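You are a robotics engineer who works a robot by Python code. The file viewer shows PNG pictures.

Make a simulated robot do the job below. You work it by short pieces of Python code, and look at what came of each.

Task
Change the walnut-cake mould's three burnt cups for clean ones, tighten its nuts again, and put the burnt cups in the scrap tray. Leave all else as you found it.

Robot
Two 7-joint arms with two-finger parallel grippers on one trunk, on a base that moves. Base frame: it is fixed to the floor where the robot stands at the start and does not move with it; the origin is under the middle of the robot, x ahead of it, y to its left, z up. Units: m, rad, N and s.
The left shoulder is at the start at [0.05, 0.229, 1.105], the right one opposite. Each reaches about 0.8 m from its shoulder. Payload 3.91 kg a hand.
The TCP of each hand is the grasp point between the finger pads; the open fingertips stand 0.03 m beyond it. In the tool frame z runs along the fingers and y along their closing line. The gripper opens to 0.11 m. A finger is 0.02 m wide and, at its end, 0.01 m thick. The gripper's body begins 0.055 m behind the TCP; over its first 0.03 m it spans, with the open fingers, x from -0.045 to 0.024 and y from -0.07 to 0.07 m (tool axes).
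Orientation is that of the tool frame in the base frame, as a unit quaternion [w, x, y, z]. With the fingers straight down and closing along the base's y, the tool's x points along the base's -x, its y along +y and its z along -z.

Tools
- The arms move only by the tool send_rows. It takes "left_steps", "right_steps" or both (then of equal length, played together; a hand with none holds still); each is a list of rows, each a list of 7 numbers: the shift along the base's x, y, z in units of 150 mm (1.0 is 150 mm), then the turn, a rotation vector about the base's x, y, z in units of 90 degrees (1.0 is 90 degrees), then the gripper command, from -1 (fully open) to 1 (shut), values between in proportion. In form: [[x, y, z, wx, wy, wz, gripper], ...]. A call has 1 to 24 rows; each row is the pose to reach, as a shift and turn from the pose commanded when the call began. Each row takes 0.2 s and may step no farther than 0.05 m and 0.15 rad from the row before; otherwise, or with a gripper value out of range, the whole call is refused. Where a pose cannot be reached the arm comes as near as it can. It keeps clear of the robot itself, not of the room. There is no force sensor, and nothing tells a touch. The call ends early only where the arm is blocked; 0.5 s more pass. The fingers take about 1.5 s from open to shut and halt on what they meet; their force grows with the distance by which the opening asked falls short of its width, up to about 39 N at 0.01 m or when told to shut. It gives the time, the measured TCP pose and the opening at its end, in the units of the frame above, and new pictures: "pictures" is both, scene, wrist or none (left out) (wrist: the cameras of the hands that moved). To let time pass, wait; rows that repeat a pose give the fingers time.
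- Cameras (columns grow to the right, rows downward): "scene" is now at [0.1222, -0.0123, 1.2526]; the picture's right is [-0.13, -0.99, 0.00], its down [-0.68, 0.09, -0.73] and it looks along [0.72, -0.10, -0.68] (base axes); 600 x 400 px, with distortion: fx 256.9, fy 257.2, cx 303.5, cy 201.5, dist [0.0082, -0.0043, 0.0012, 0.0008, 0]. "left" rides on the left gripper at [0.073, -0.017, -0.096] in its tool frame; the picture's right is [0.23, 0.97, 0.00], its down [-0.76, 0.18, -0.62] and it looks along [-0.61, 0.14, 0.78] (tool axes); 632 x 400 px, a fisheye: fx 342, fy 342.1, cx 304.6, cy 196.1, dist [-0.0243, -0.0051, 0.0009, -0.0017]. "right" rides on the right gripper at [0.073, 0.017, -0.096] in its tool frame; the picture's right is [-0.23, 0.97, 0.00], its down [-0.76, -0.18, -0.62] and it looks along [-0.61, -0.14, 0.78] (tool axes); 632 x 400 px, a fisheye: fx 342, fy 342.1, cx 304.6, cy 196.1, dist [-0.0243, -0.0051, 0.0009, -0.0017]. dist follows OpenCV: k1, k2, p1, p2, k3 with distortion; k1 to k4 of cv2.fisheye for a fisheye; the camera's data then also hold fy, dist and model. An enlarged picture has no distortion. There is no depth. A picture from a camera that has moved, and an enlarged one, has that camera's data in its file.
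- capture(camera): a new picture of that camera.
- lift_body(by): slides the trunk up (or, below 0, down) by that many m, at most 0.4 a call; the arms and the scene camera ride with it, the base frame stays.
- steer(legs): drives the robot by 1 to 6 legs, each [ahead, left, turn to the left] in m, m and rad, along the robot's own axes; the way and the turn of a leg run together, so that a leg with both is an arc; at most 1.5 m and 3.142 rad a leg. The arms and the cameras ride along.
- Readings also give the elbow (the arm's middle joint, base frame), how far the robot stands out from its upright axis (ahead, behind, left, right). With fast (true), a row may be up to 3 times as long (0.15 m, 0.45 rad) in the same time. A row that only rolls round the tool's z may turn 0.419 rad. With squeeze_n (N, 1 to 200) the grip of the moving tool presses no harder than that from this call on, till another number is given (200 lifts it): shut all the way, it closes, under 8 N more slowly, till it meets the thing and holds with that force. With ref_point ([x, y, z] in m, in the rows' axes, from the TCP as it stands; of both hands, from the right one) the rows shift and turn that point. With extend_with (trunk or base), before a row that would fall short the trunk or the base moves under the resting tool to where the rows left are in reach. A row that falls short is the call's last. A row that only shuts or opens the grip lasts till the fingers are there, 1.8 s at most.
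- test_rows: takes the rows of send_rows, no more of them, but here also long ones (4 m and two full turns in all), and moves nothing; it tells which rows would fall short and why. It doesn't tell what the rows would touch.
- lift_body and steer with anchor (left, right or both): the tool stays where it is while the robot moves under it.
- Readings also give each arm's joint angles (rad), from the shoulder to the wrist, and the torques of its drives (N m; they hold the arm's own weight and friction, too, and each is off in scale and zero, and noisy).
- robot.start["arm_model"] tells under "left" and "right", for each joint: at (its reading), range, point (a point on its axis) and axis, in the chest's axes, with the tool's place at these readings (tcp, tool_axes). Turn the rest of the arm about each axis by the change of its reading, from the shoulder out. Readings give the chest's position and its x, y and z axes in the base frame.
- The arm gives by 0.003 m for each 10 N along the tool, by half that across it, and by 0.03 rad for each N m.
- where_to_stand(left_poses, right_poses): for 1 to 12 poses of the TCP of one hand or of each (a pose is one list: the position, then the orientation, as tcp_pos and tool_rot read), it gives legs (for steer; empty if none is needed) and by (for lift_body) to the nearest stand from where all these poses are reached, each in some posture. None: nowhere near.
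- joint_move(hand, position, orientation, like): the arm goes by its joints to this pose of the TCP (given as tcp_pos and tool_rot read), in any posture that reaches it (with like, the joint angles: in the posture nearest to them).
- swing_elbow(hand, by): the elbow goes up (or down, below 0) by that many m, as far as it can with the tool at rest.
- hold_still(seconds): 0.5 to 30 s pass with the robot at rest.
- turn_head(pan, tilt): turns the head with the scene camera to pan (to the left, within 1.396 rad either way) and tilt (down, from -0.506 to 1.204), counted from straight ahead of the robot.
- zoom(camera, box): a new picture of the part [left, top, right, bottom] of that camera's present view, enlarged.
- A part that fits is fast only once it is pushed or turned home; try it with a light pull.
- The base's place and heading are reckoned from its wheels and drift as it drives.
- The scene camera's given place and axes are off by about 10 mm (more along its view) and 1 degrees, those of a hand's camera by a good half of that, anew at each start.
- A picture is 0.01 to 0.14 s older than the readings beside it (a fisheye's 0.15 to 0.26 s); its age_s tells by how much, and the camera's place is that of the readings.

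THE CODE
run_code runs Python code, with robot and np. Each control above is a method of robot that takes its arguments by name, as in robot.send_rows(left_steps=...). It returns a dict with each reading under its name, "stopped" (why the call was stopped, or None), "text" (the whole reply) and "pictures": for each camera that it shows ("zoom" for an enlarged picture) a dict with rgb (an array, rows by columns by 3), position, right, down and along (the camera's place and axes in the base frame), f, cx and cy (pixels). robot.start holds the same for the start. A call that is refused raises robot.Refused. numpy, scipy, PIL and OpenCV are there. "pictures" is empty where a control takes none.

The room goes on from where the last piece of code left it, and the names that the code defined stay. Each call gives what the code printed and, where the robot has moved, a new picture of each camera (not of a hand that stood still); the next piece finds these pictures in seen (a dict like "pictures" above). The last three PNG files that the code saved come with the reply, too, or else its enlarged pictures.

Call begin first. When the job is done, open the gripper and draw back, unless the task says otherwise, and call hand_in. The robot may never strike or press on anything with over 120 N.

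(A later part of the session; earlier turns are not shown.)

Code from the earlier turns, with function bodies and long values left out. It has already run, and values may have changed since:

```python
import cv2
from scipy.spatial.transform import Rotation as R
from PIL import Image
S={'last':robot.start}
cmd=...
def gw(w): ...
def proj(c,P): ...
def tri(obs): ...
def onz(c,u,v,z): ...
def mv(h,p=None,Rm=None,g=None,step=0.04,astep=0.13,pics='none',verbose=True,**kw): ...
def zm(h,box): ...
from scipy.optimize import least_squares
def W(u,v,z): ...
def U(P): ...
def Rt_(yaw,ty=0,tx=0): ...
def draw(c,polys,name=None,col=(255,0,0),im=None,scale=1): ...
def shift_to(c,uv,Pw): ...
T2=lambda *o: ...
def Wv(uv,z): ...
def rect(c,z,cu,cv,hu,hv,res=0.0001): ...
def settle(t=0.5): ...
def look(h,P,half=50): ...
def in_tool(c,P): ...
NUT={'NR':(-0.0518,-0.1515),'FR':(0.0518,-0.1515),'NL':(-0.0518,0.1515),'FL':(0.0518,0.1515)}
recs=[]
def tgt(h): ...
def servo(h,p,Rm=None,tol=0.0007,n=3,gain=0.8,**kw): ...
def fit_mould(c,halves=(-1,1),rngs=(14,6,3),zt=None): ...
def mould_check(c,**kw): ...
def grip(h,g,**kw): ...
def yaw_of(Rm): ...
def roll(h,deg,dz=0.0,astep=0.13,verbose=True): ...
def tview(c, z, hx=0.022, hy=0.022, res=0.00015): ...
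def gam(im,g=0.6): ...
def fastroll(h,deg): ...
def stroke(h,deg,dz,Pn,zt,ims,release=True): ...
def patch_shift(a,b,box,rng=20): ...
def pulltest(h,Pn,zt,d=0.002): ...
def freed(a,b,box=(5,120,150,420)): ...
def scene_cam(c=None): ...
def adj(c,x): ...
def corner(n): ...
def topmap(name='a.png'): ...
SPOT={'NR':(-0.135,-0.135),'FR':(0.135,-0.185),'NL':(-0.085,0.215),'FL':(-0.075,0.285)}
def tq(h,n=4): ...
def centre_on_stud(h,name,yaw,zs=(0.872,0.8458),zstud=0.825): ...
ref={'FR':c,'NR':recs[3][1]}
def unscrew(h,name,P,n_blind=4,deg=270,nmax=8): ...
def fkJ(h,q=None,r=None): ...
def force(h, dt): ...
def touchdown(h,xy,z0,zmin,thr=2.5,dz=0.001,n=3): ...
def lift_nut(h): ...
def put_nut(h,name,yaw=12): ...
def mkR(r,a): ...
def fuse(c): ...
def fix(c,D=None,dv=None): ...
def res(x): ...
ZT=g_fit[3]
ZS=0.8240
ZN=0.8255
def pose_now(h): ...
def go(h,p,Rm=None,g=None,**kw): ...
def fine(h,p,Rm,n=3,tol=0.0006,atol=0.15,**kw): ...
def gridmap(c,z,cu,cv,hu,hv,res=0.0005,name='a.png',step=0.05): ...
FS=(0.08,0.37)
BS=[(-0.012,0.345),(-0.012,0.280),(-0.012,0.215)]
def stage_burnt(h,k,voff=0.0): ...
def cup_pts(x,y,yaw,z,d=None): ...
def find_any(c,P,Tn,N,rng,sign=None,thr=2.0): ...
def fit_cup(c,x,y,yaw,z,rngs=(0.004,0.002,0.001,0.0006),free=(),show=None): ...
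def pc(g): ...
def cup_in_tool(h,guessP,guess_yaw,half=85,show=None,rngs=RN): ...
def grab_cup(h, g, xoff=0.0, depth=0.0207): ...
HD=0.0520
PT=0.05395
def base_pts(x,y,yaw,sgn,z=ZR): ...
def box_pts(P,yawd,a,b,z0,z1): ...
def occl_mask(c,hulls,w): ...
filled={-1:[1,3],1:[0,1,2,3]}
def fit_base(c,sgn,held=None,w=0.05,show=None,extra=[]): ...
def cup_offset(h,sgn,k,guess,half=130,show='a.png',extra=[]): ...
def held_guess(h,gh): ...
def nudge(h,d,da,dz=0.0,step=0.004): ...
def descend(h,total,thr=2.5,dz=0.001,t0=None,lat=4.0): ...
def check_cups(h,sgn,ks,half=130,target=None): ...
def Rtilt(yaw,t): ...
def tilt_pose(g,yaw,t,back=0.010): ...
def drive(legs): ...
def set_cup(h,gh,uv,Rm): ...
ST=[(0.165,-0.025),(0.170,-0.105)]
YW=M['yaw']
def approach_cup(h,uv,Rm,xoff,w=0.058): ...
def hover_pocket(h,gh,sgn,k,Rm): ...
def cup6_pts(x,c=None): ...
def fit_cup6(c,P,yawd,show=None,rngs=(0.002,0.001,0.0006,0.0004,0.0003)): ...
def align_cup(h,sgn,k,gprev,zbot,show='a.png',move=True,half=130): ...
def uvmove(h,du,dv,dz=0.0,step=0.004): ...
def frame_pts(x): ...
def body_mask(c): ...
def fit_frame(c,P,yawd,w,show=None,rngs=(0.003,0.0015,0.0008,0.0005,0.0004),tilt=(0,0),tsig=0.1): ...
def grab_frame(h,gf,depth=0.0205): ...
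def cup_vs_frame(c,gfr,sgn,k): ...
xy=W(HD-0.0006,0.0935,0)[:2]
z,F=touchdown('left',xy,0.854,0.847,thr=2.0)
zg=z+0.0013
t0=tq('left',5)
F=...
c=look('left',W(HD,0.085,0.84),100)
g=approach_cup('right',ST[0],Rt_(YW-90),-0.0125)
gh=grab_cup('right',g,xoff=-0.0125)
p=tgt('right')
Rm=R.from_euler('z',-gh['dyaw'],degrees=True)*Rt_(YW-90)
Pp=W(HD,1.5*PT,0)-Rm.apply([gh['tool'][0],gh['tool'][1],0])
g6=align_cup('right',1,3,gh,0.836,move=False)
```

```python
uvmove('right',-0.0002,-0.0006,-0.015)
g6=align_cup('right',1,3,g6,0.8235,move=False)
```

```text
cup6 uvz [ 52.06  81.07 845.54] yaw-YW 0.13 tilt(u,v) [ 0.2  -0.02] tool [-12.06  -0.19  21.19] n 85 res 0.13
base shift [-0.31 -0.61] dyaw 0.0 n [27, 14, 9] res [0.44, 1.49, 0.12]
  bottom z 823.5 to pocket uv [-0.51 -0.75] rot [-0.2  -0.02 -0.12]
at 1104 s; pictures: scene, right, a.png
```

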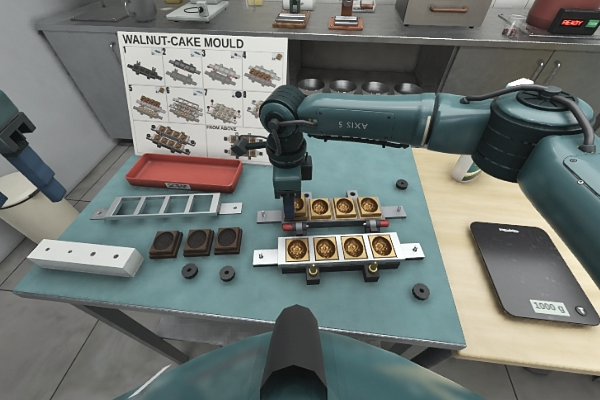

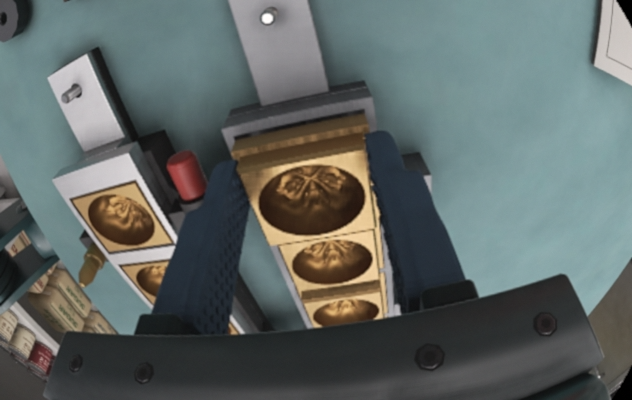

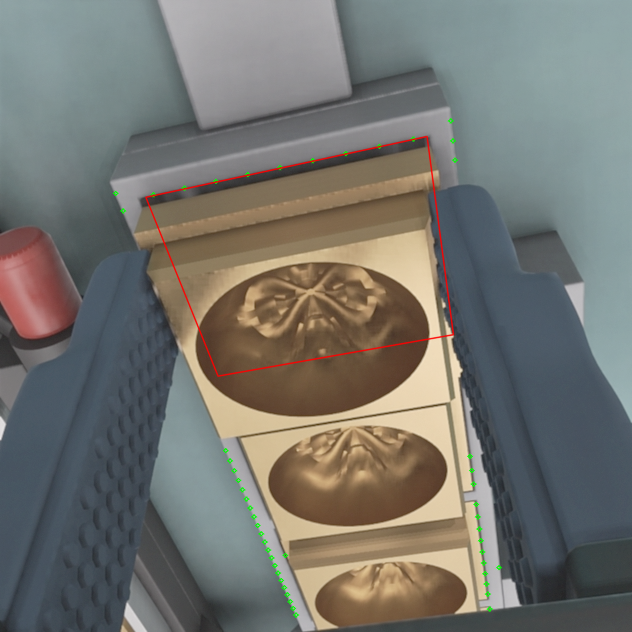

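```python
uvmove('right',-0.0005,-0.0003,-0.001)
g6=align_cup('right',1,3,g6,0.8235,move=False,show='b.png')
s_,F,t0=descend('right',0.016)
c=look('right',held_guess('right',g6),100); g7=fit_cup6(c,held_guess('right',g6),YW,show='a.png')
```

```text
cup6 uvz [ 51.56  81.92 844.22] yaw-YW 0.05 tilt(u,v) [ 0.09 -0.04] tool [-12.08  -0.18  21.2 ] n 86 res 0.17
no base fit
  bottom z 822.2 to pocket uv [ 0.42 -1.03] rot [-0.1   0.02 -0.05]
descend [(1.0, [-0.1, 0.0, -0.1]), (2.0, [-0.1, 0.2, -0.3]), (3.0, [-0.3, 0.0, 0.2]), (4.0, [-0.3, -0.0, -0.2]), (5.0, [-0.7, -0.4, 1.0]), (6.0, [-0.1, 0.1, -0.0]), (7.0, [-0.4, -0.1, 0.5]), (8.0, [0.1, 0.1, -0.4]), (9.0, [0.0, -0.0, -0.2]), (10.0, [0.1, 0.1, 0.2]), (11.0, [-0.1, -0.1, 0.3]), (12.0, [0.2, -0.1, 2.0]), (13.0, [0.1, -0.2, 3.2])]
cup6 uvz [ 51.43  81.35 833.54] yaw-YW -0.02 tilt(u,v) [ 0.15 -0.09] tool [-12.01  -0.16  21.09] n 86 res 0.17
at 1124 s; pictures: scene, right, a.png
```

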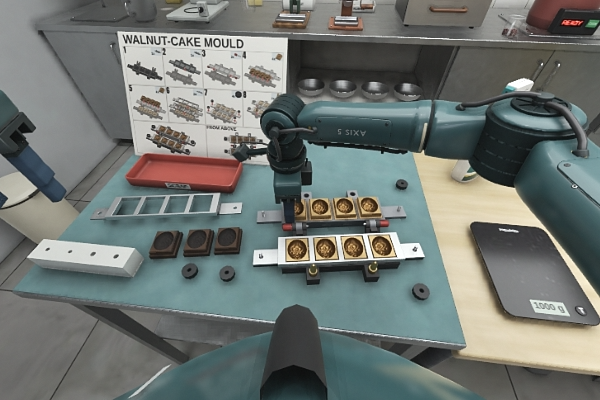

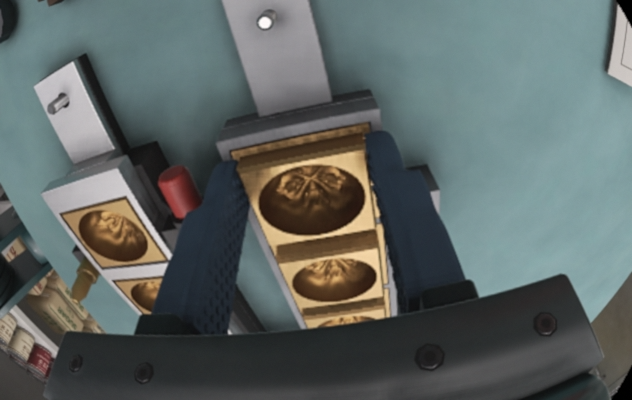

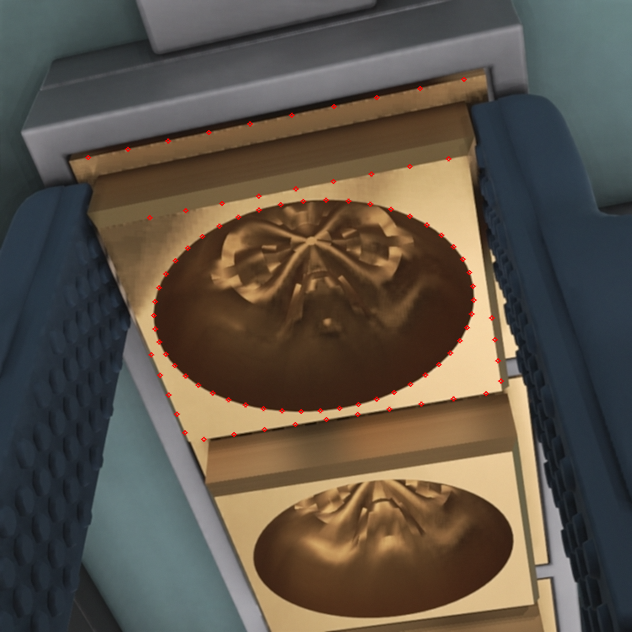

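```python
mv('right',cmd['right']['p']+[0,0,0.0006],verbose=False)
grip('right',gw(0.055)); filled[1]=[0,1,2,3]
mv('right',cmd['right']['p']+[0,0,0.03],step=0.005,verbose=False)
go('right',W(HD,0.06,0.93),Rt_(YW-90),g=gw(0.09)); settle()
c=check_cups('right',1,[1,2,3]); Image.fromarray(c['rgb']).save('b.png')
go('right',W(0.0,-0.12,0.98),Rt_(-40))
go('right',W(HD-0.03,-0.27,0.97),Rt_(0),g=gw(0.11))
go('left',W(FS[0]-0.02,FS[1]-0.02,0.96),Rt_(YW+90),g=gw(0.074))
c=fine('left',W(*FS,0.89),Rt_(YW+90),step=0.015,n=1)
c=look('left',W(*FS,0.824),140); gf=fit_frame(c,W(FS[0],FS[1],0.8245),YW,0.074,show='a.png')
```

```text
grip right w 0.0553 pos [0.639, 0.0448, 0.8536] 
right t 1128.4 pos [0.6455, 0.0147, 0.9309] err mm [-1.3  1.4  0.4] aerr deg [ 0.2 -0.6 -0.2] w 0.0904 j7 -0.396
1 off uv [-0.5  0.9 -0. ] dyaw -0.04 87 0.2
2 off uv [-0.4  0.7  0.1] dyaw -0.04 88 0.23
3 off uv [ 0.1  0.  -0. ] dyaw -0.01 88 0.13
right t 1130.5 pos [0.6307, -0.1745, 0.9815] err mm [-2.5 -0.9  1. ] aerr deg [ 0.1 -0.5  0. ] w 0.0904 j7 -1.206
right t 1132.1 pos [0.6855, -0.3156, 0.97] err mm [-0.2  0.2 -0.5] aerr deg [ 0.1 -0.1  0.3] w 0.1101 j7 -2.367
left t 1135.0 pos [0.5943, 0.2999, 0.9609] err mm [1.7 1.6 2.2] aerr deg [0.3 0.4 0. ] w 0.0744 j7 -0.777
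fine left 1 err [ 0.6 -0.7  1.4] [ 0.04 -0.46  0.02] bias [-0.8 -0.5 -1.4] [-0.14 -0.18  0.06]
frame uvz [ 82.35 370.9  825.53] yaw-YW 0.19 tilt(u,v) [-0.29  0.02] tool [-1.79 -1.4  65.88] dyaw 0.17 n 135 res 0.17
at 1138 s; pictures: scene, right, left, b.png, a.png
```

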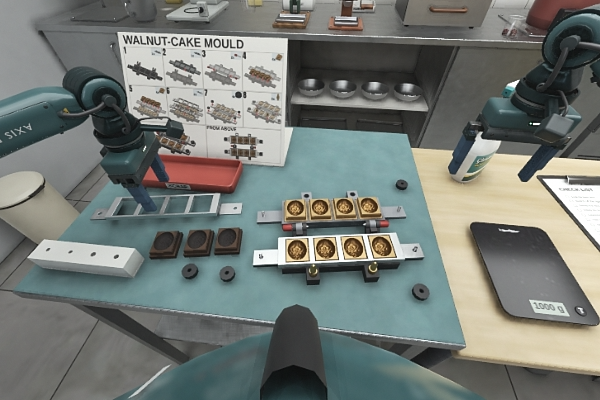

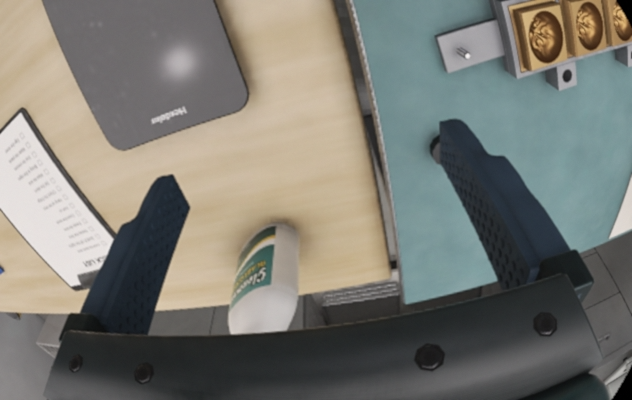

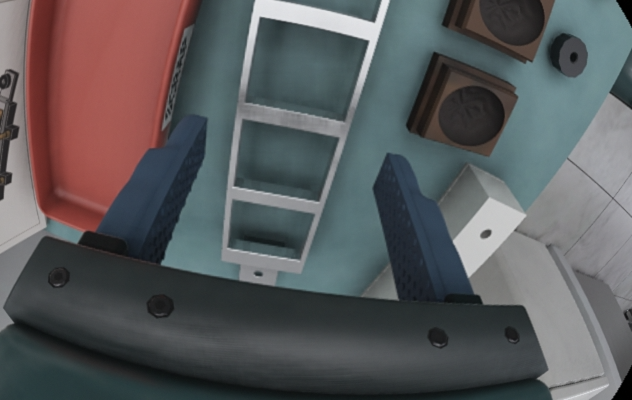

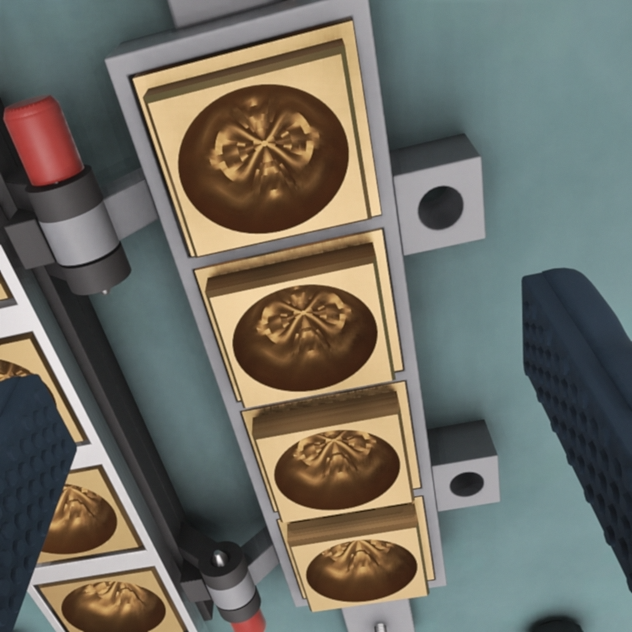

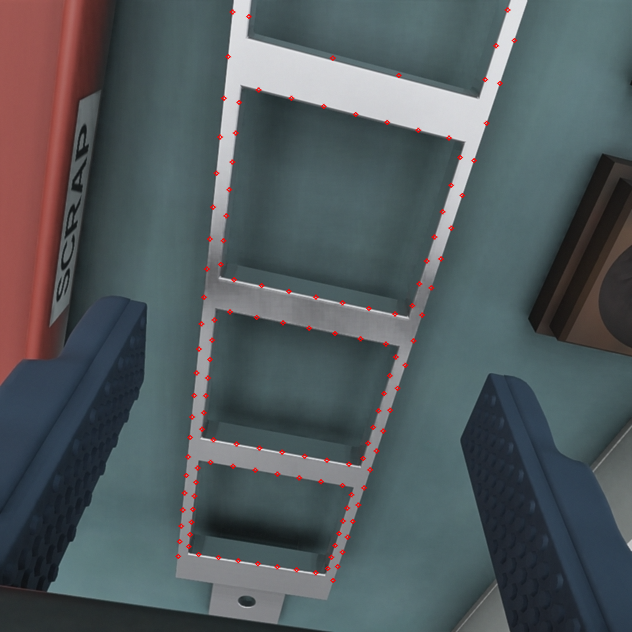

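```python
g,t0=grab_frame('left',gf)
mv('left',cmd['left']['p']+[0,0,0.005],step=0.002,verbose=False)
mv('left',cmd['left']['p']+[0,0,0.08],step=0.012,verbose=False); settle()
gfh=fit_frame(look('left',g['P']+[0,0,0.085],140),g['P']+[0,0,0.085],g['yawd'],0.0587)
go('left',W(0.06,0.18,0.93),step=0.025)
go('left',W(HD,0,0.93),step=0.025)
c=fine('left',W(HD,0,0.885),Rt_(YW+90-0.1),step=0.008,n=2)
c=look('left',held_guess('left',gfh),140); gf2=fit_frame(c,held_guess('left',gfh),YW,0.0587)
uvmove('left',0,0,0.8525-gf2['z'])
c=look('left',held_guess('left',gfh),140); gf2=fit_frame(c,held_guess('left',gfh),YW,0.0587,show='a.png'); d,da=cup_vs_frame(c,gf2,1,1)
```

```text
frame uvz [ 81.85 371.6  825.08] yaw-YW 0.16 tilt(u,v) [-0.17  0.06] tool [ 0.48  0.   36.42] dyaw 0.2 n 111 res 0.15
F [ 0. -0.  0.]
frame uvz [ 82.01 371.67 824.45] yaw-YW 0.23 tilt(u,v) [-0.18  0.  ] tool [ 0.37 -0.64 20.91] dyaw 0.19 n 96 res 0.19
grip left w 0.0589 pos [0.6101, 0.3246, 0.8456] 
frame uvz [ 81.15 370.25 909.92] yaw-YW 0.3 tilt(u,v) [-0.16  0.08] tool [ 0.46 -0.03 20.97] dyaw 0.26 n 84 res 0.19
left t 1149.6 pos [0.6276, 0.1314, 0.9301] err mm [0.2 0.5 1.5] aerr deg [ 0.3 -0.1  0. ] w 0.0589 j7 -0.436
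left t 1151.6 pos [0.6569, -0.0461, 0.9298] err mm [0.1 0.7 1.2] aerr deg [ 0.3 -0.1  0. ] w 0.0589 j7 -0.312
fine left 2 err [-0.7 -0.2  1.2] [-0.05  0.16  0.09] bias [-1.6 -0.1 -1. ] [-0.2  -0.   -0.04]
frame uvz [ 5.123e+01 -4.600e-01  8.652e+02] yaw-YW 0.25 tilt(u,v) [-0.14  0.52] tool [ 0.39 -0.05 20.96] dyaw 0.26 n 83 res 0.16
frame uvz [ 5.0940e+01 -7.1000e-01  8.5211e+02] yaw-YW 0.25 tilt(u,v) [-0.15  0.52] tool [ 0.42 -0.05 20.93] dyaw 0.26 n 84 res 0.22
cup 1 in frame [  0.65  -0.18 -19.43] dyaw -0.26 n 70 res 0.08
at 1157 s; pictures: scene, left, a.png
```

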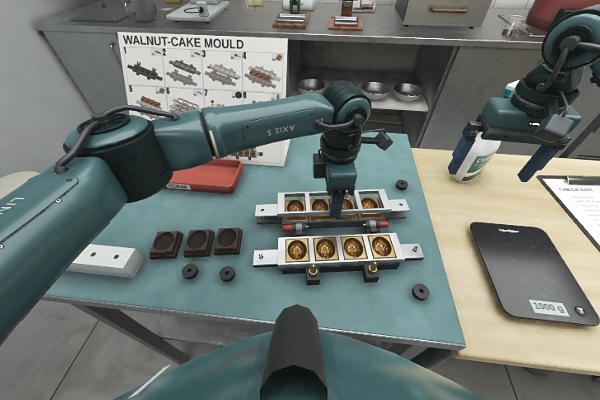

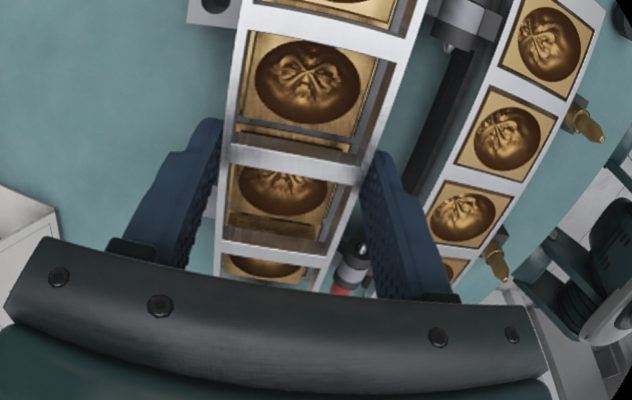

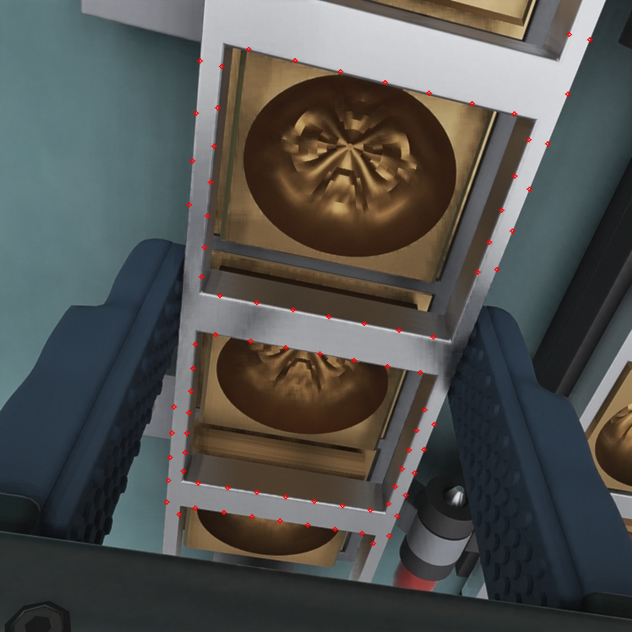

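```python
vax=R.from_euler('z',YW,degrees=True).apply([0,1,0])
mv('left',None,R.from_euler('z',-0.2,degrees=True)*R.from_rotvec(vax*np.radians(-0.35))*cmd['left']['R'],verbose=False)
uvmove('left',0.0003,-0.0003,-0.003)
c=look('left',held_guess('left',gfh),140); gf2=fit_frame(c,held_guess('left',gfh),YW,0.0587); cup_vs_frame(c,gf2,1,1)
s_,F,t0=descend('left',0.008,thr=2.5)
c=look('left',held_guess('left',gfh),140); gf2=fit_frame(c,held_guess('left',gfh),YW,0.0587); cup_vs_frame(c,gf2,1,1)
a=look('right',W(HD,-0.1515,0.82),40); b=zm('scene',[245,190,305,235])
Image.fromarray(gam(a['rgb'],0.8)).save('a.png'); Image.fromarray(b['rgb']).save('b.png')
```

```text
frame uvz [ 52.1   -1.54 848.79] yaw-YW 0.2 tilt(u,v) [-0.14 -0.05] tool [ 0.43 -0.05 20.94] dyaw 0.26 n 84 res 0.19
cup 1 in frame [ -0.39   0.64 -16.25] dyaw -0.11 n 71 res 0.1
descend [(1.0, [0.0, 0.0, -0.0]), (2.0, [0.0, 0.0, 0.0]), (3.0, [-0.0, -0.1, 0.1]), (4.0, [0.1, 0.1, -0.0]), (5.0, [0.1, 0.1, 0.1]), (6.0, [0.1, -0.0, -0.1]), (7.0, [0.1, 0.0, -0.0]), (8.0, [0.0, -0.1, -0.0])]
frame uvz [5.099e+01 3.600e-01 8.419e+02] yaw-YW 0.22 tilt(u,v) [-0.19  0.12] tool [ 0.43 -0.06 20.94] dyaw 0.26 n 84 res 0.23
cup 1 in frame [-0.1  -0.36 -8.67] dyaw -0.13 n 87 res 0.13
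at 1172 s; pictures: scene, left, a.png, b.png
```

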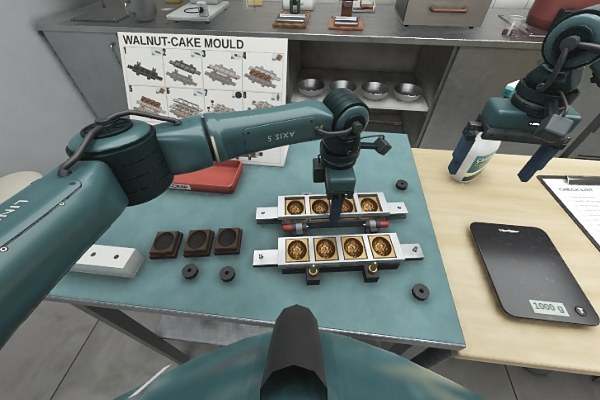

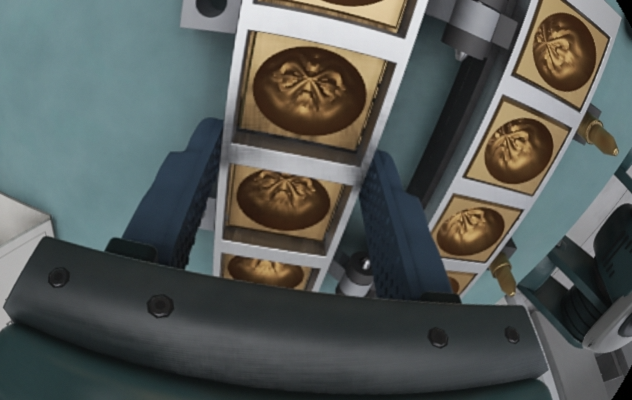

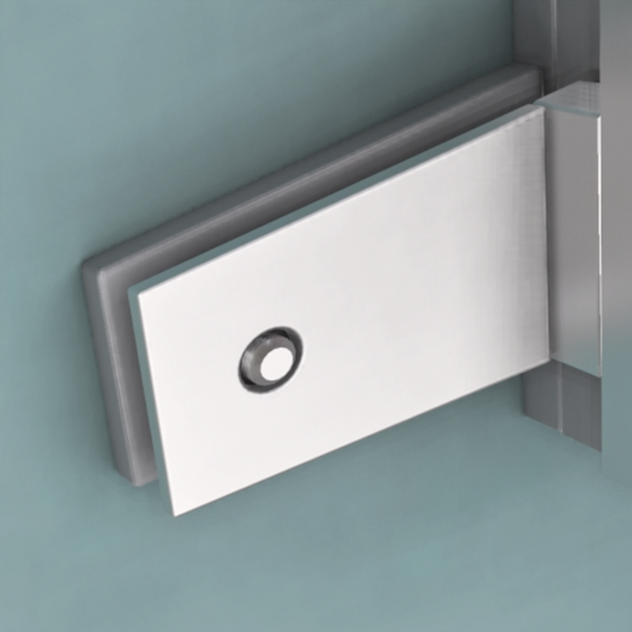

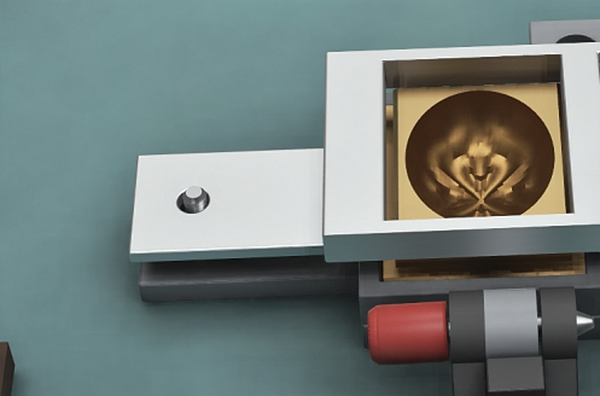

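```python
s_,F,t0=descend('left',0.013,thr=5,t0=t0,lat=6)
c=look('left',held_guess('left',gfh),140); gf2=fit_frame(c,held_guess('left',gfh),YW,0.0587); cup_vs_frame(c,gf2,1,1); cup_vs_frame(c,gf2,1,2)
assert gf2['z']<0.834
mv('left',cmd['left']['p']+[0,0,0.0015],verbose=False); grip('left',gw(0.072))
mv('left',cmd['left']['p']+[0,0,0.06],step=0.01,verbose=False)
go('right',[0.56,-0.33,1.02],Rt_(0))
go('left',W(0.0,0.05,0.96),g=gw(0.09)); settle()
c=look('left',W(0,0.07,ZT),150); f=mould_check(c); Image.fromarray(c['rgb']).save('b.png')
Pn=W(*SPOT['NL'],0.815)
go('left',[Pn[0],Pn[1],0.93],Rt_(YW+180),g=gw(0.042))
go('left',[Pn[0],Pn[1],0.87],Rt_(YW+180),step=0.015); settle()
cn=look('left',Pn,50); Image.fromarray(gam(cn['rgb'])).save('a.png')
print(S['last']['left_joint angles'])
```

```text
descend [(1.0, [-0.0, 0.0, 0.1]), (2.0, [0.0, 0.1, -0.0]), (3.0, [0.0, 0.0, -0.2]), (4.0, [-0.0, 0.1, 0.1]), (5.0, [-0.0, -0.7, 0.4]), (6.0, [0.1, -0.2, 0.0]), (7.0, [-0.0, 0.1, -0.2]), (8.0, [0.0, 0.0, -0.0]), (9.0, [0.1, 0.0, 0.3]), (10.0, [0.2, 0.5, 1.8]), (11.0, [0.3, 0.4, 4.1]), (12.0, [0.1, 0.7, 6.4])]
frame uvz [ 51.28  -1.01 832.09] yaw-YW 0.19 tilt(u,v) [-0.19  0.15] tool [ 0.38 -0.05 20.98] dyaw 0.24 n 84 res 0.18
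cup 1 in frame [0.19 0.26 0.4 ] dyaw -0.1 n 88 res 0.08
cup 2 in frame [ 0.39 -0.12  0.6 ] dyaw -0.15 n 88 res 0.04
grip left w 0.0727 pos [0.6563, -0.0456, 0.8522] 
right t 1192.8 pos [0.5602, -0.3303, 1.0204] err mm [-1.4 -1.2 -0.1] aerr deg [ 0.1 -0.1  0. ] w 0.1101 j7 -2.154
left t 1193.8 pos [0.595, -0.0074, 0.9622] err mm [0.2 0.9 3.2] aerr deg [-0.1 -0.1 -0. ] w 0.0898 j7 -0.133
mould shift mm [-0.   0.1] dyaw 0.42 n 93 res 0.33
left t 1197.3 pos [0.4778, 0.136, 0.9321] err mm [0.4 0.5 3.1] aerr deg [-0.1 -0.3  0.1] w 0.0416 j7 1.494
left t 1198.8 pos [0.4774, 0.1354, 0.8711] err mm [-0.  -0.1  2.1] aerr deg [ 0.1 -0.   0. ] w 0.0416 j7 1.471
[1.321, 0.785, -1.478, 2.231, -1.763, 1.607, 1.471]
at 1199 s; pictures: scene, right, left, b.png, a.png
```

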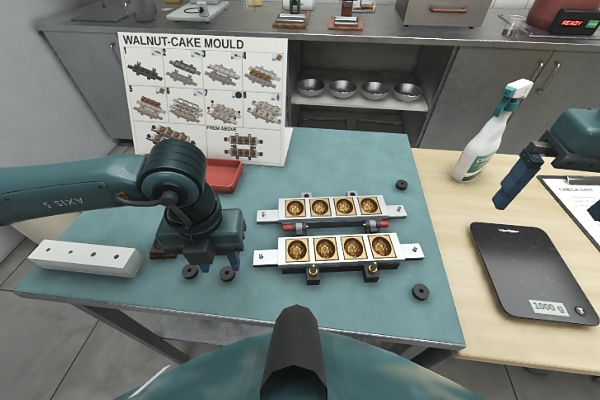

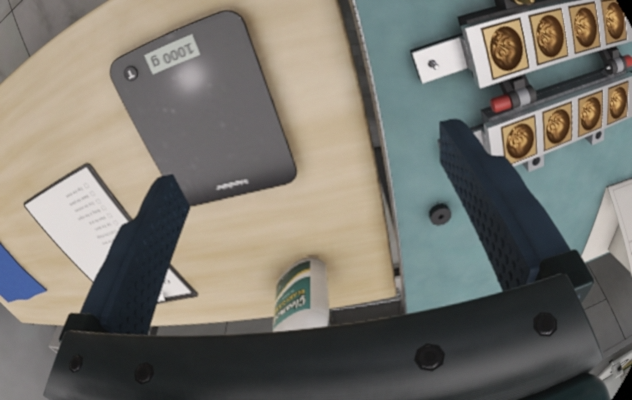

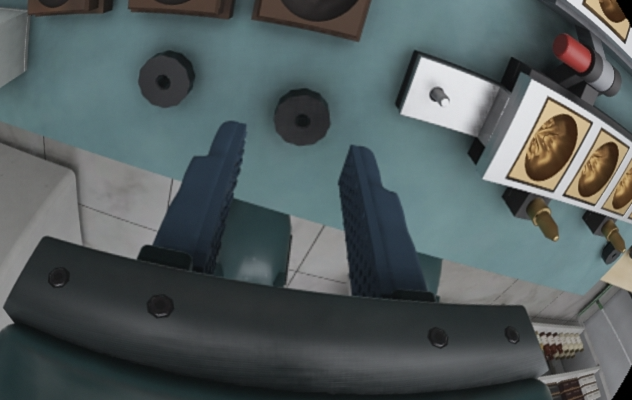

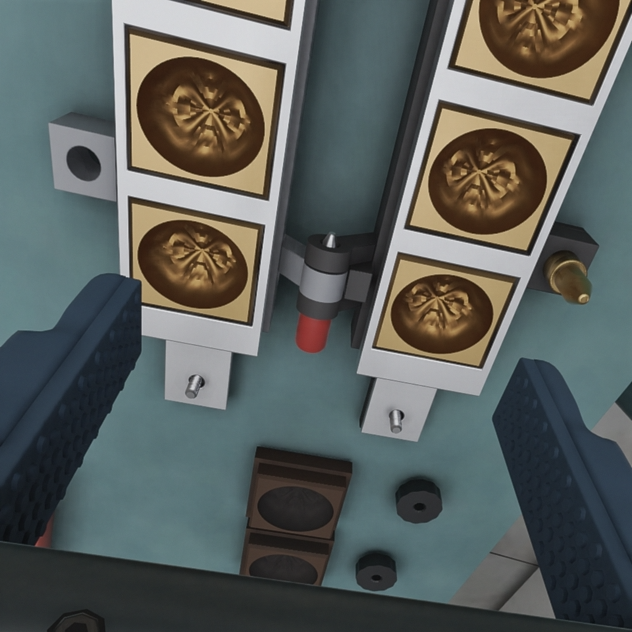

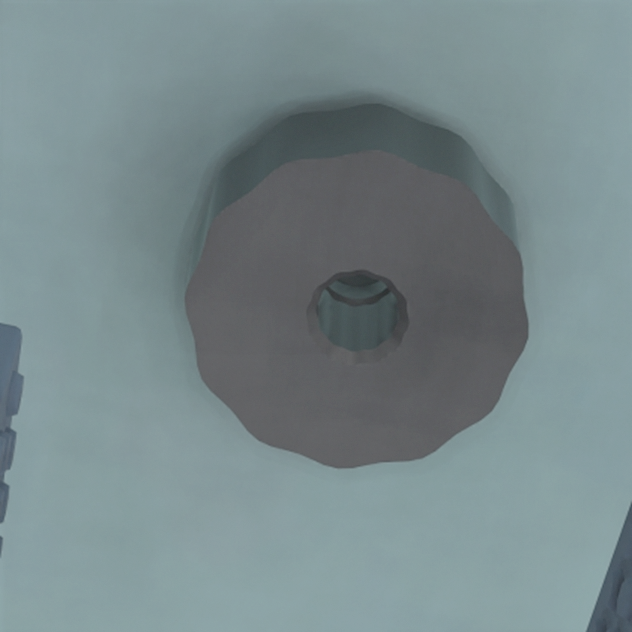

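```python
NUTD=dict(r0=0.0136,a=0.00025,rh=0.0041)
def nut_pts(g):
    t=np.linspace(0,2*np.pi,96,endpoint=False); ph=12*(t-g['phi'])
    r=g['r0']+g['a']*(np.cos(ph)+0.2*np.cos(2*ph))
    P=np.stack([r*np.cos(t),r*np.sin(t),0*t],1); N=np.stack([np.cos(t),np.sin(t),0*t],1)
    t2=t[::4]; P2=g['rh']*np.stack([np.cos(t2),np.sin(t2),0*t2],1); N2=P2/g['rh']
    P=np.vstack([P,P2]); N=np.vstack([N,N2]); Tn=np.stack([-N[:,1],N[:,0],0*N[:,0]],1)
    return P+[g['x'],g['y'],g['z']],Tn,N
def fit_nut(c,P,free=('z',),w=None,show=None,rngs=(0.0025,0.0012,0.0007,0.0004,0.0003)):
    g=dict(x=P[0],y=P[1],z=P[2],phi=0.0,**NUTD)
    m=np.zeros(c['rgb'].shape[:2],bool)
    if w is not None:
        im=c['rgb'].astype(int); m=cv2.dilate(((im[...,2]-im[...,0]>14)&(im[...,2]-im[...,1]>6)).astype(np.uint8),np.ones((9,9),np.uint8))>0
    for k,rng in enumerate(rngs):
        if k<2: g['a']=0
        Pm,Tn,N=nut_pts(g); uv=np.clip(np.round(proj(c,Pm)).astype(int),0,m.shape[0]-1)
        e=[a for a in find_any(c,Pm,Tn,N,rng,None,thr=0.7) if not m[int(a[1][1]),int(a[1][0])] and (k>0 or a[0]<96)]
        idx=np.array([a[0] for a in e]); q=np.array([a[1] for a in e]); n=np.array([a[2] for a in e])
        def res(v,ks):
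            gg=dict(g); gg.update(zip(ks,v)); return ((proj(c,nut_pts(gg)[0][idx])-q)*n).sum(1)
        ks=['x','y']+(list(f for f in free if f!='a' or k>=2) if k>0 else [])
        if k==2:
            g['a']=NUTD['a']; ph=np.radians(np.arange(0,30,1.5)); g['phi']=ph[np.argmin([np.log1p((res([p_],['phi'])/2)**2).sum() for p_ in ph])]
        if k>=2: ks=ks+['phi']
        s=least_squares(res,[g[a] for a in ks],args=(ks,),loss='cauchy',f_scale=2 if k<2 else 1,x_scale=[0.02 if a=='phi' else 0.001 for a in ks]); g.update(zip(ks,s.x))
    g['P']=np.array([g['x'],g['y'],g['z']]); g['tool']=in_tool(c,g['P']); g['rel']=g['P']-c['tcp']; g['c']=c; g['res']=float(np.median(np.abs(s.fun))); g['n']=len(e); g['phid']=(np.degrees(g['phi'])-YW)%30
    g['phit']=(np.degrees(g['phi'])-yaw_of(c['Rt']))%30
    print('nut uvz',np.round(U(g['P'])*1000,2),'phi',round(g['phid'],1),'phi tool',round(g['phit'],1),'tool',np.round(g['tool']*1000,2),'n',g['n'],'res',round(g['res'],2),{k:round(float(g[k])*1000,3) for k in free if k in NUTD})
    if show: draw(c,[[p] for p in nut_pts(g)[0][idx]],show,im=gam(c['rgb']))
    return g
Pq=onz(cn,357,315,0.8145)
ga=fit_nut(cn,Pq,free=('r0','a','rh'),show='a.png')
obs=[(cn,*proj(cn,ga['P'])[0])]
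for yw in(YW+90,YW):
    go('left',[Pq[0],Pq[1],0.87],Rt_(yw)); settle(); c=look('left',Pq,50); gb=fit_nut(c,Pq,free=('r0','a','rh')); obs.append((c,*proj(c,gb['P'])[0]))
print(tri(obs))
_=fit_nut(ref['FL'],onz(ref['FL'],329,323,ZN),free=('r0','a','rh'),show='b.png')
```

```text
nut uvz [-83.43 212.36 814.5 ] phi 5.7 phi tool 5.8 tool [ 2.66  2.44 56.59] n 119 res 0.44 {'r0': 13.554, 'a': 0.239, 'rh': 4.069}
left t 1202.2 pos [0.4811, 0.1331, 0.8716] err mm [ 1.4 -0.3  2.6] aerr deg [ 0.3  0.1 -0.3] w 0.0416 j7 -0.094
nut uvz [-83.51 211.62 814.5 ] phi 5.8 phi tool 6.0 tool [ 0.35 -0.13 57.17] n 119 res 0.42 {'r0': 13.617, 'a': 0.241, 'rh': 4.086}
left t 1205.7 pos [0.4798, 0.1337, 0.8704] err mm [0.1 0.3 1.4] aerr deg [-0.  -0.  -0.1] w 0.0416 j7 -1.653
nut uvz [-83.77 212.06 814.5 ] phi 5.9 phi tool 5.9 tool [-0.65 -0.12 56.21] n 119 res 0.45 {'r0': 13.517, 'a': 0.236, 'rh': 4.043}
(array([0.48104713, 0.13308231, 0.81389011]), [0.2, 0.2, 0.1])
nut uvz [ 50.43 152.46 825.5 ] phi 15.0 phi tool 11.8 tool [ 1.5  -0.04 18.55] n 115 res 0.44 {'r0': 13.54, 'a': 0.235, 'rh': 4.044}
at 1206 s; pictures: scene, left, a.png, b.png
```

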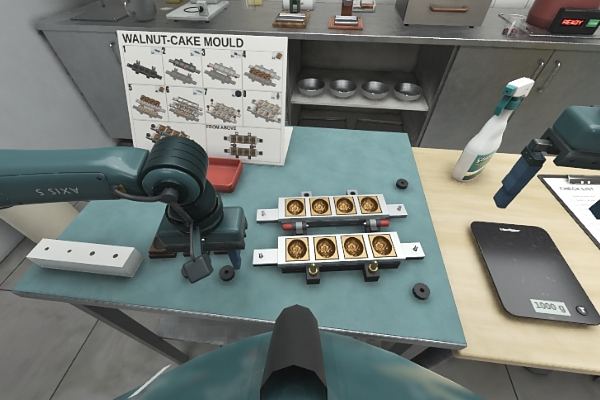

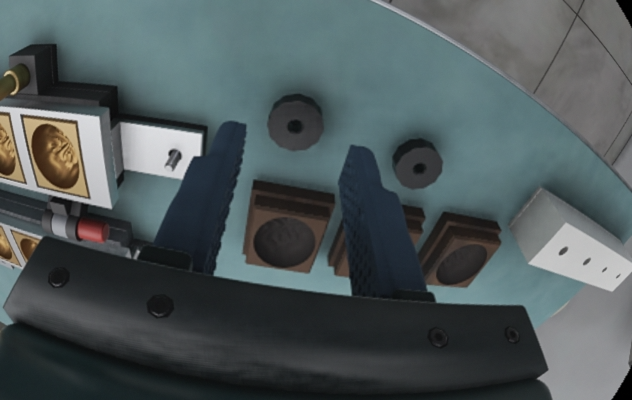

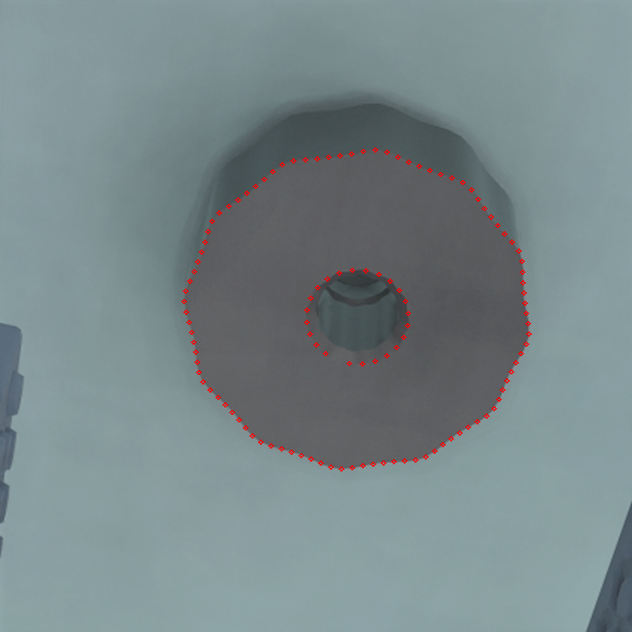

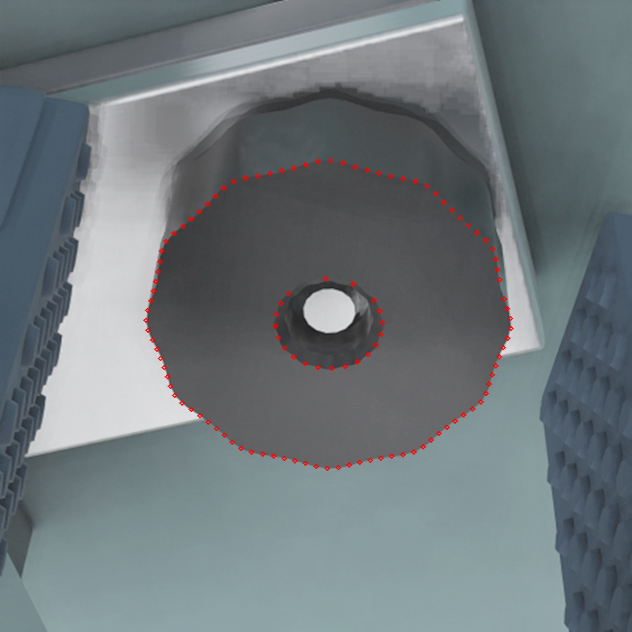

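```python
NUTD=dict(r0=0.01361,a=0.00024,rh=0.00408)
def stud_disc(c,P,z,search=0.002):
    u0,v0,_=U(P); res=0.00004; im,us,vs=rect(c,z,u0,v0,0.006,0.006,res)
    gr=np.sqrt(im.astype(np.float32).mean(2)); k=int(0.0026/res); yy,xx=np.mgrid[-k:k+1,-k:k+1]; rr=np.hypot(xx,yy)*res
    ker=((rr>0.0014)&(rr<=0.0019)).astype(np.float32); ker/=ker.sum(); ring=((rr>0.00205)&(rr<0.0025)).astype(np.float32); ker-=ring/ring.sum()
    sc=cv2.filter2D(gr,-1,ker); m=np.hypot(*np.meshgrid(us-u0,vs-v0,indexing='ij'))<search
    i,j=np.unravel_index(np.argmax(np.where(m,sc,-1e9)),sc.shape); return Wv([us[i],vs[j]],z)[0],float(sc[i,j])
def nut_over_stud(g,guess=0.0012):
    c=g['c']; Ps,sc=stud_disc(c,g['P'],g['z']-guess)
    o=c['position']; d=Ps-o; t=np.dot((g['P']-o)[:2],d[:2])/np.dot(d[:2],d[:2]); Q=o+d*t
    dz=g['z']-Q[2]; print('  nut top over stud top %.2f mm, sideways %.2f, score %.1f'%(dz*1000,np.linalg.norm((Q-g['P'])[:2])*1000,sc)); return dz
refg={}
for n,cc,uv in[('FL',ref['FL'],(329,323)),('NL',ref['NL'],(334,326)),('FR',ref['FR'],(320,326))]:
    g=fit_nut(cc,onz(cc,*uv,ZN),w=1); refg[n]=(g,nut_over_stud(g))
for yaw,cc,Ps in recs:
    g=fit_nut(cc,Ps+[0,0,0.0012],w=1); refg['NR']=(g,nut_over_stud(g))
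```

```text
nut uvz [ 50.79 152.35 824.92] phi 15.0 phi tool 11.9 tool [ 1.12  0.02 19.13] n 115 res 0.45 {}
  nut top over stud top 1.85 mm, sideways 0.00, score 8.8
nut uvz [-52.39 152.13 826.32] phi 15.1 phi tool 19.2 tool [-0.08  0.91 20.38] n 112 res 0.44 {}
  nut top over stud top 1.88 mm, sideways 0.01, score 8.5
nut uvz [  52.3  -153.25  827.72] phi 14.9 phi tool 11.9 tool [ 0.86  1.04 18.78] n 113 res 0.41 {}
  nut top over stud top 1.85 mm, sideways 0.00, score 9.5
nut uvz [ -51.7  -151.81  826.86] phi 15.0 phi tool 14.8 tool [-2.84 -1.46 42.63] n 110 res 0.5 {}
  nut top over stud top 1.82 mm, sideways 0.00, score 10.8
nut uvz [ -51.74 -151.19  826.56] phi 15.0 phi tool 14.8 tool [ 1.05  1.45 43.74] n 114 res 0.59 {}
  nut top over stud top 1.84 mm, sideways 0.00, score 10.1
nut uvz [ -50.88 -152.17  826.62] phi 15.0 phi tool 15.0 tool [ 2.88 -0.28 44.07] n 111 res 0.64 {}
  nut top over stud top 1.85 mm, sideways 0.01, score 8.3
nut uvz [ -50.6  -151.29  826.3 ] phi 15.0 phi tool 6.8 tool [-0.68 -2.66 44.29] n 118 res 0.49 {}
  nut top over stud top 1.82 mm, sideways 0.01, score 10.4
at 1206 s; pictures: none, as the robot has not moved
```

```python
ZNT=0.8139
def pick_nut(h,Pq,yaw0):
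    go(h,[Pq[0],Pq[1],0.90],Rt_(yaw0),g=gw(0.040),verbose=False)
    go(h,[Pq[0],Pq[1],0.868],step=0.012,verbose=False); settle()
    g=fit_nut(look(h,Pq,55),Pq,free=(),rngs=(0.006,0.003,0.0012,0.0007,0.0004))
    dy=(g['phit']-15)
    p=cmd[h]['p']+np.r_[g['rel'][:2],-0.018]
    mv(h,p,R.from_euler('z',dy,degrees=True)*cmd[h]['R'],step=0.008,verbose=False); settle()
    g=fit_nut(look(h,g['P'],55),g['P'],w=1)
    assert np.abs(g['tool'][:2]).max()<0.003
    mv(h,cmd[h]['p']+g['rel']+[0,0,0.020],step=0.005,verbose=False); settle()
    g=fit_nut(look(h,g['P'],55),g['P'],w=1)
    if np.abs(g['tool']-[0,0,0.020]).max()>0.0007:
        mv(h,cmd[h]['p']+0.8*(g['rel']+[0,0,0.020]),verbose=False); settle(); g=fit_nut(look(h,g['P'],55),g['P'],w=1)
    grip(h,1.0); mv(h,cmd[h]['p']+[0,0,0.004],step=0.002,verbose=False); mv(h,cmd[h]['p']+[0,0,0.06],step=0.015,verbose=False); settle()
    return fit_nut(look(h,g['P']+[0,0,0.064],55),g['P']+[0,0,0.064],w=1,show='a.png')
gn=pick_nut('left',np.array([0.48105,0.13308,ZNT]),YW-9)
Ps=W(*NUT['NL'],ZS)
go('left',[Ps[0],Ps[1],0.90],Rt_(125))
go('left',[Ps[0],Ps[1],0.90],Rt_(245))
c=fine('left',[Ps[0],Ps[1],0.885],Rt_(245),n=2); c=look('left',Ps+[0,0,0.015],90); Image.fromarray(gam(c['rgb'])).save('b.png')
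```

```text
nut uvz [-82.81 211.41 813.9 ] phi 5.9 phi tool 14.9 tool [-1.26  0.63 56.33] n 119 res 0.48 {}
nut uvz [-84.05 212.29 814.59] phi 5.8 phi tool 14.7 tool [ 1.01  1.03 37.34] n 120 res 0.43 {}
nut uvz [-83.68 211.86 814.3 ] phi 5.9 phi tool 14.8 tool [ 0.68 -0.8  19.66] n 119 res 0.59 {}
nut uvz [-83.46 211.45 813.3 ] phi 5.7 phi tool 14.7 tool [-0.38 -0.09 19.78] n 120 res 0.5 {}
grip left w 0.0258 pos [0.4807, 0.1332, 0.8328] 
nut uvz [-83.58 212.36 878.96] phi 6.3 phi tool 15.3 tool [-0.37 -0.   19.73] n 96 res 0.47 {}
left t 1220.2 pos [0.5251, 0.0797, 0.9005] err mm [ 2.  -0.6  1.5] aerr deg [0.2 0.2 0.1] w 0.0258 j7 0.346
left t 1224.0 pos [0.5229, 0.0783, 0.9006] err mm [-0.2 -2.   1.6] aerr deg [-0.1  0.2  0.3] w 0.0258 j7 2.435
fine left 2 err [ 0.8  0.2 -0.8] [0.09 0.33 0.02] bias [-1.   0.4 -2.2] [-0.    0.07 -0.04]
at 1227 s; pictures: scene, left, a.png, b.png
```

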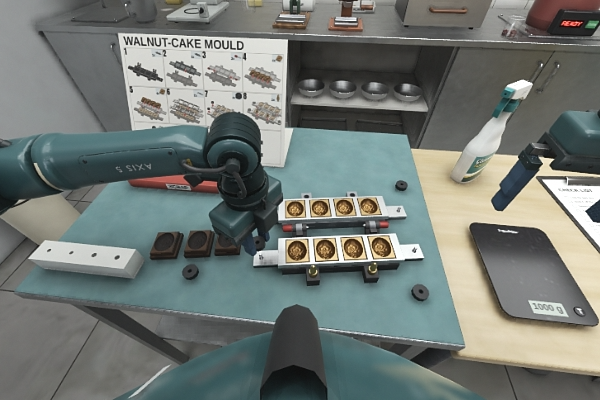

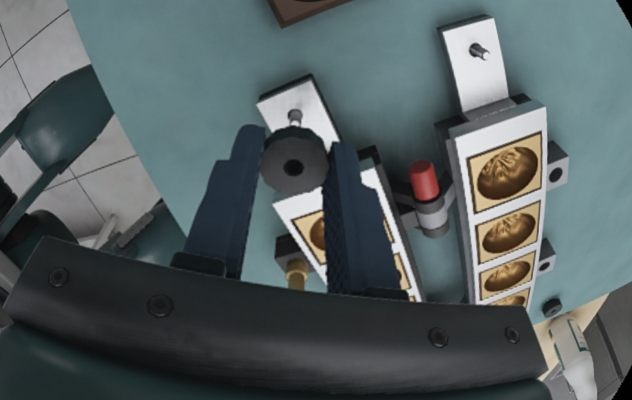

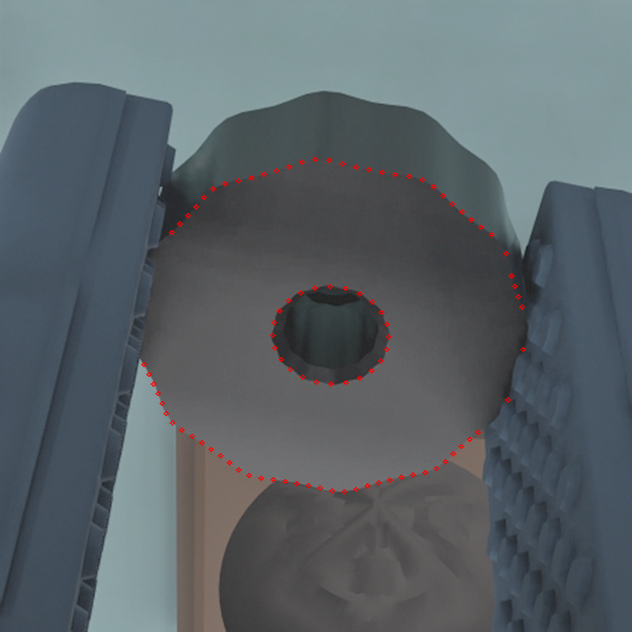

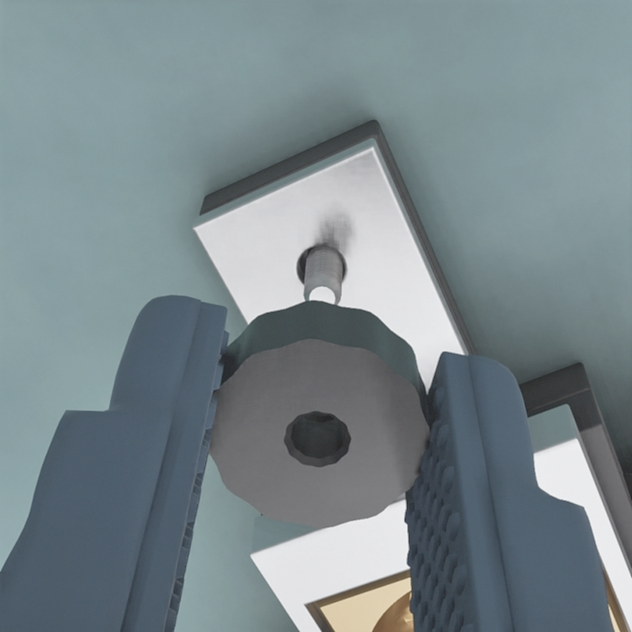

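```python
def sight_stud(h,name,gn):
    Ps=W(*NUT[name],ZS); c=look(h,Ps+[0,0,0.012],80)
    Pq,sc=stud_disc(c,Ps,ZS,search=0.004); Pn=c['tcp']+c['Rt'].apply(gn['tool']); d=(Pq-Pn)[:2]
    draw(c,[[Pq]],'b.png',im=gam(c['rgb'],0.8))
    print('stud uv',np.round(U(Pq)*1000,1),'score',round(sc,1),'nut to stud',np.round(d*1000,2)); return Pq,d,c
def seat_nut(h,name,gn,yaw):
    Ps=W(*NUT[name],ZS); est=[]
    for z in(0.90,0.894):
        go(h,[Ps[0],Ps[1],z],Rt_(yaw),verbose=False); settle(); Pq,d,c=sight_stud(h,name,gn); est.append(Pq)
    Pq=np.mean(est,0); off=Rt_(yaw).apply([gn['tool'][0],gn['tool'][1],0]); p=Pq-off
    zt=ZS+0.0124+0.002+gn['tool'][2]
    c=fine(h,[p[0],p[1],zt],Rt_(yaw),step=0.006,n=3,tol=0.0005)
    s_,F,t0=descend(h,0.016,thr=2.5,lat=6)
    c=look(h,held_guess(h,gn),55); g=fit_nut(c,held_guess(h,gn),w=1,show='a.png'); return g,t0
g,t0=seat_nut('left','NL',gn,245)
```

```text
stud uv [-52.6 150.9 824. ] score 4.8 nut to stud [-1.02 -1.23]
stud uv [-52.3 150.4 824. ] score 4.5 nut to stud [-0.94 -0.86]
fine left 3 err [-0.9 -0.1  0.7] [ 0.12  0.31 -0.01] bias [-1.6  0.2 -1.8] [ 0.12 -0.04 -0.22]
descend [(1.0, [-0.0, 0.0, -0.3]), (2.0, [-0.1, -0.0, -0.1]), (3.0, [0.4, 0.3, 0.2]), (4.0, [0.2, 0.1, 0.1]), (5.0, [-0.0, 0.0, -0.1]), (6.0, [0.1, -0.0, -0.2]), (7.0, [-0.0, 0.0, -0.1]), (8.0, [-0.0, -0.0, 0.1]), (9.0, [-0.3, -0.8, -2.0]), (10.0, [-0.4, 0.2, 2.7])]
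nut uvz [-52.23 151.01 829.99] phi 14.5 phi tool 21.5 tool [ 1.100e-01 -1.000e-02  1.981e+01] n 101 res 0.44 {}
at 1249 s; pictures: scene, left, b.png, a.png
```

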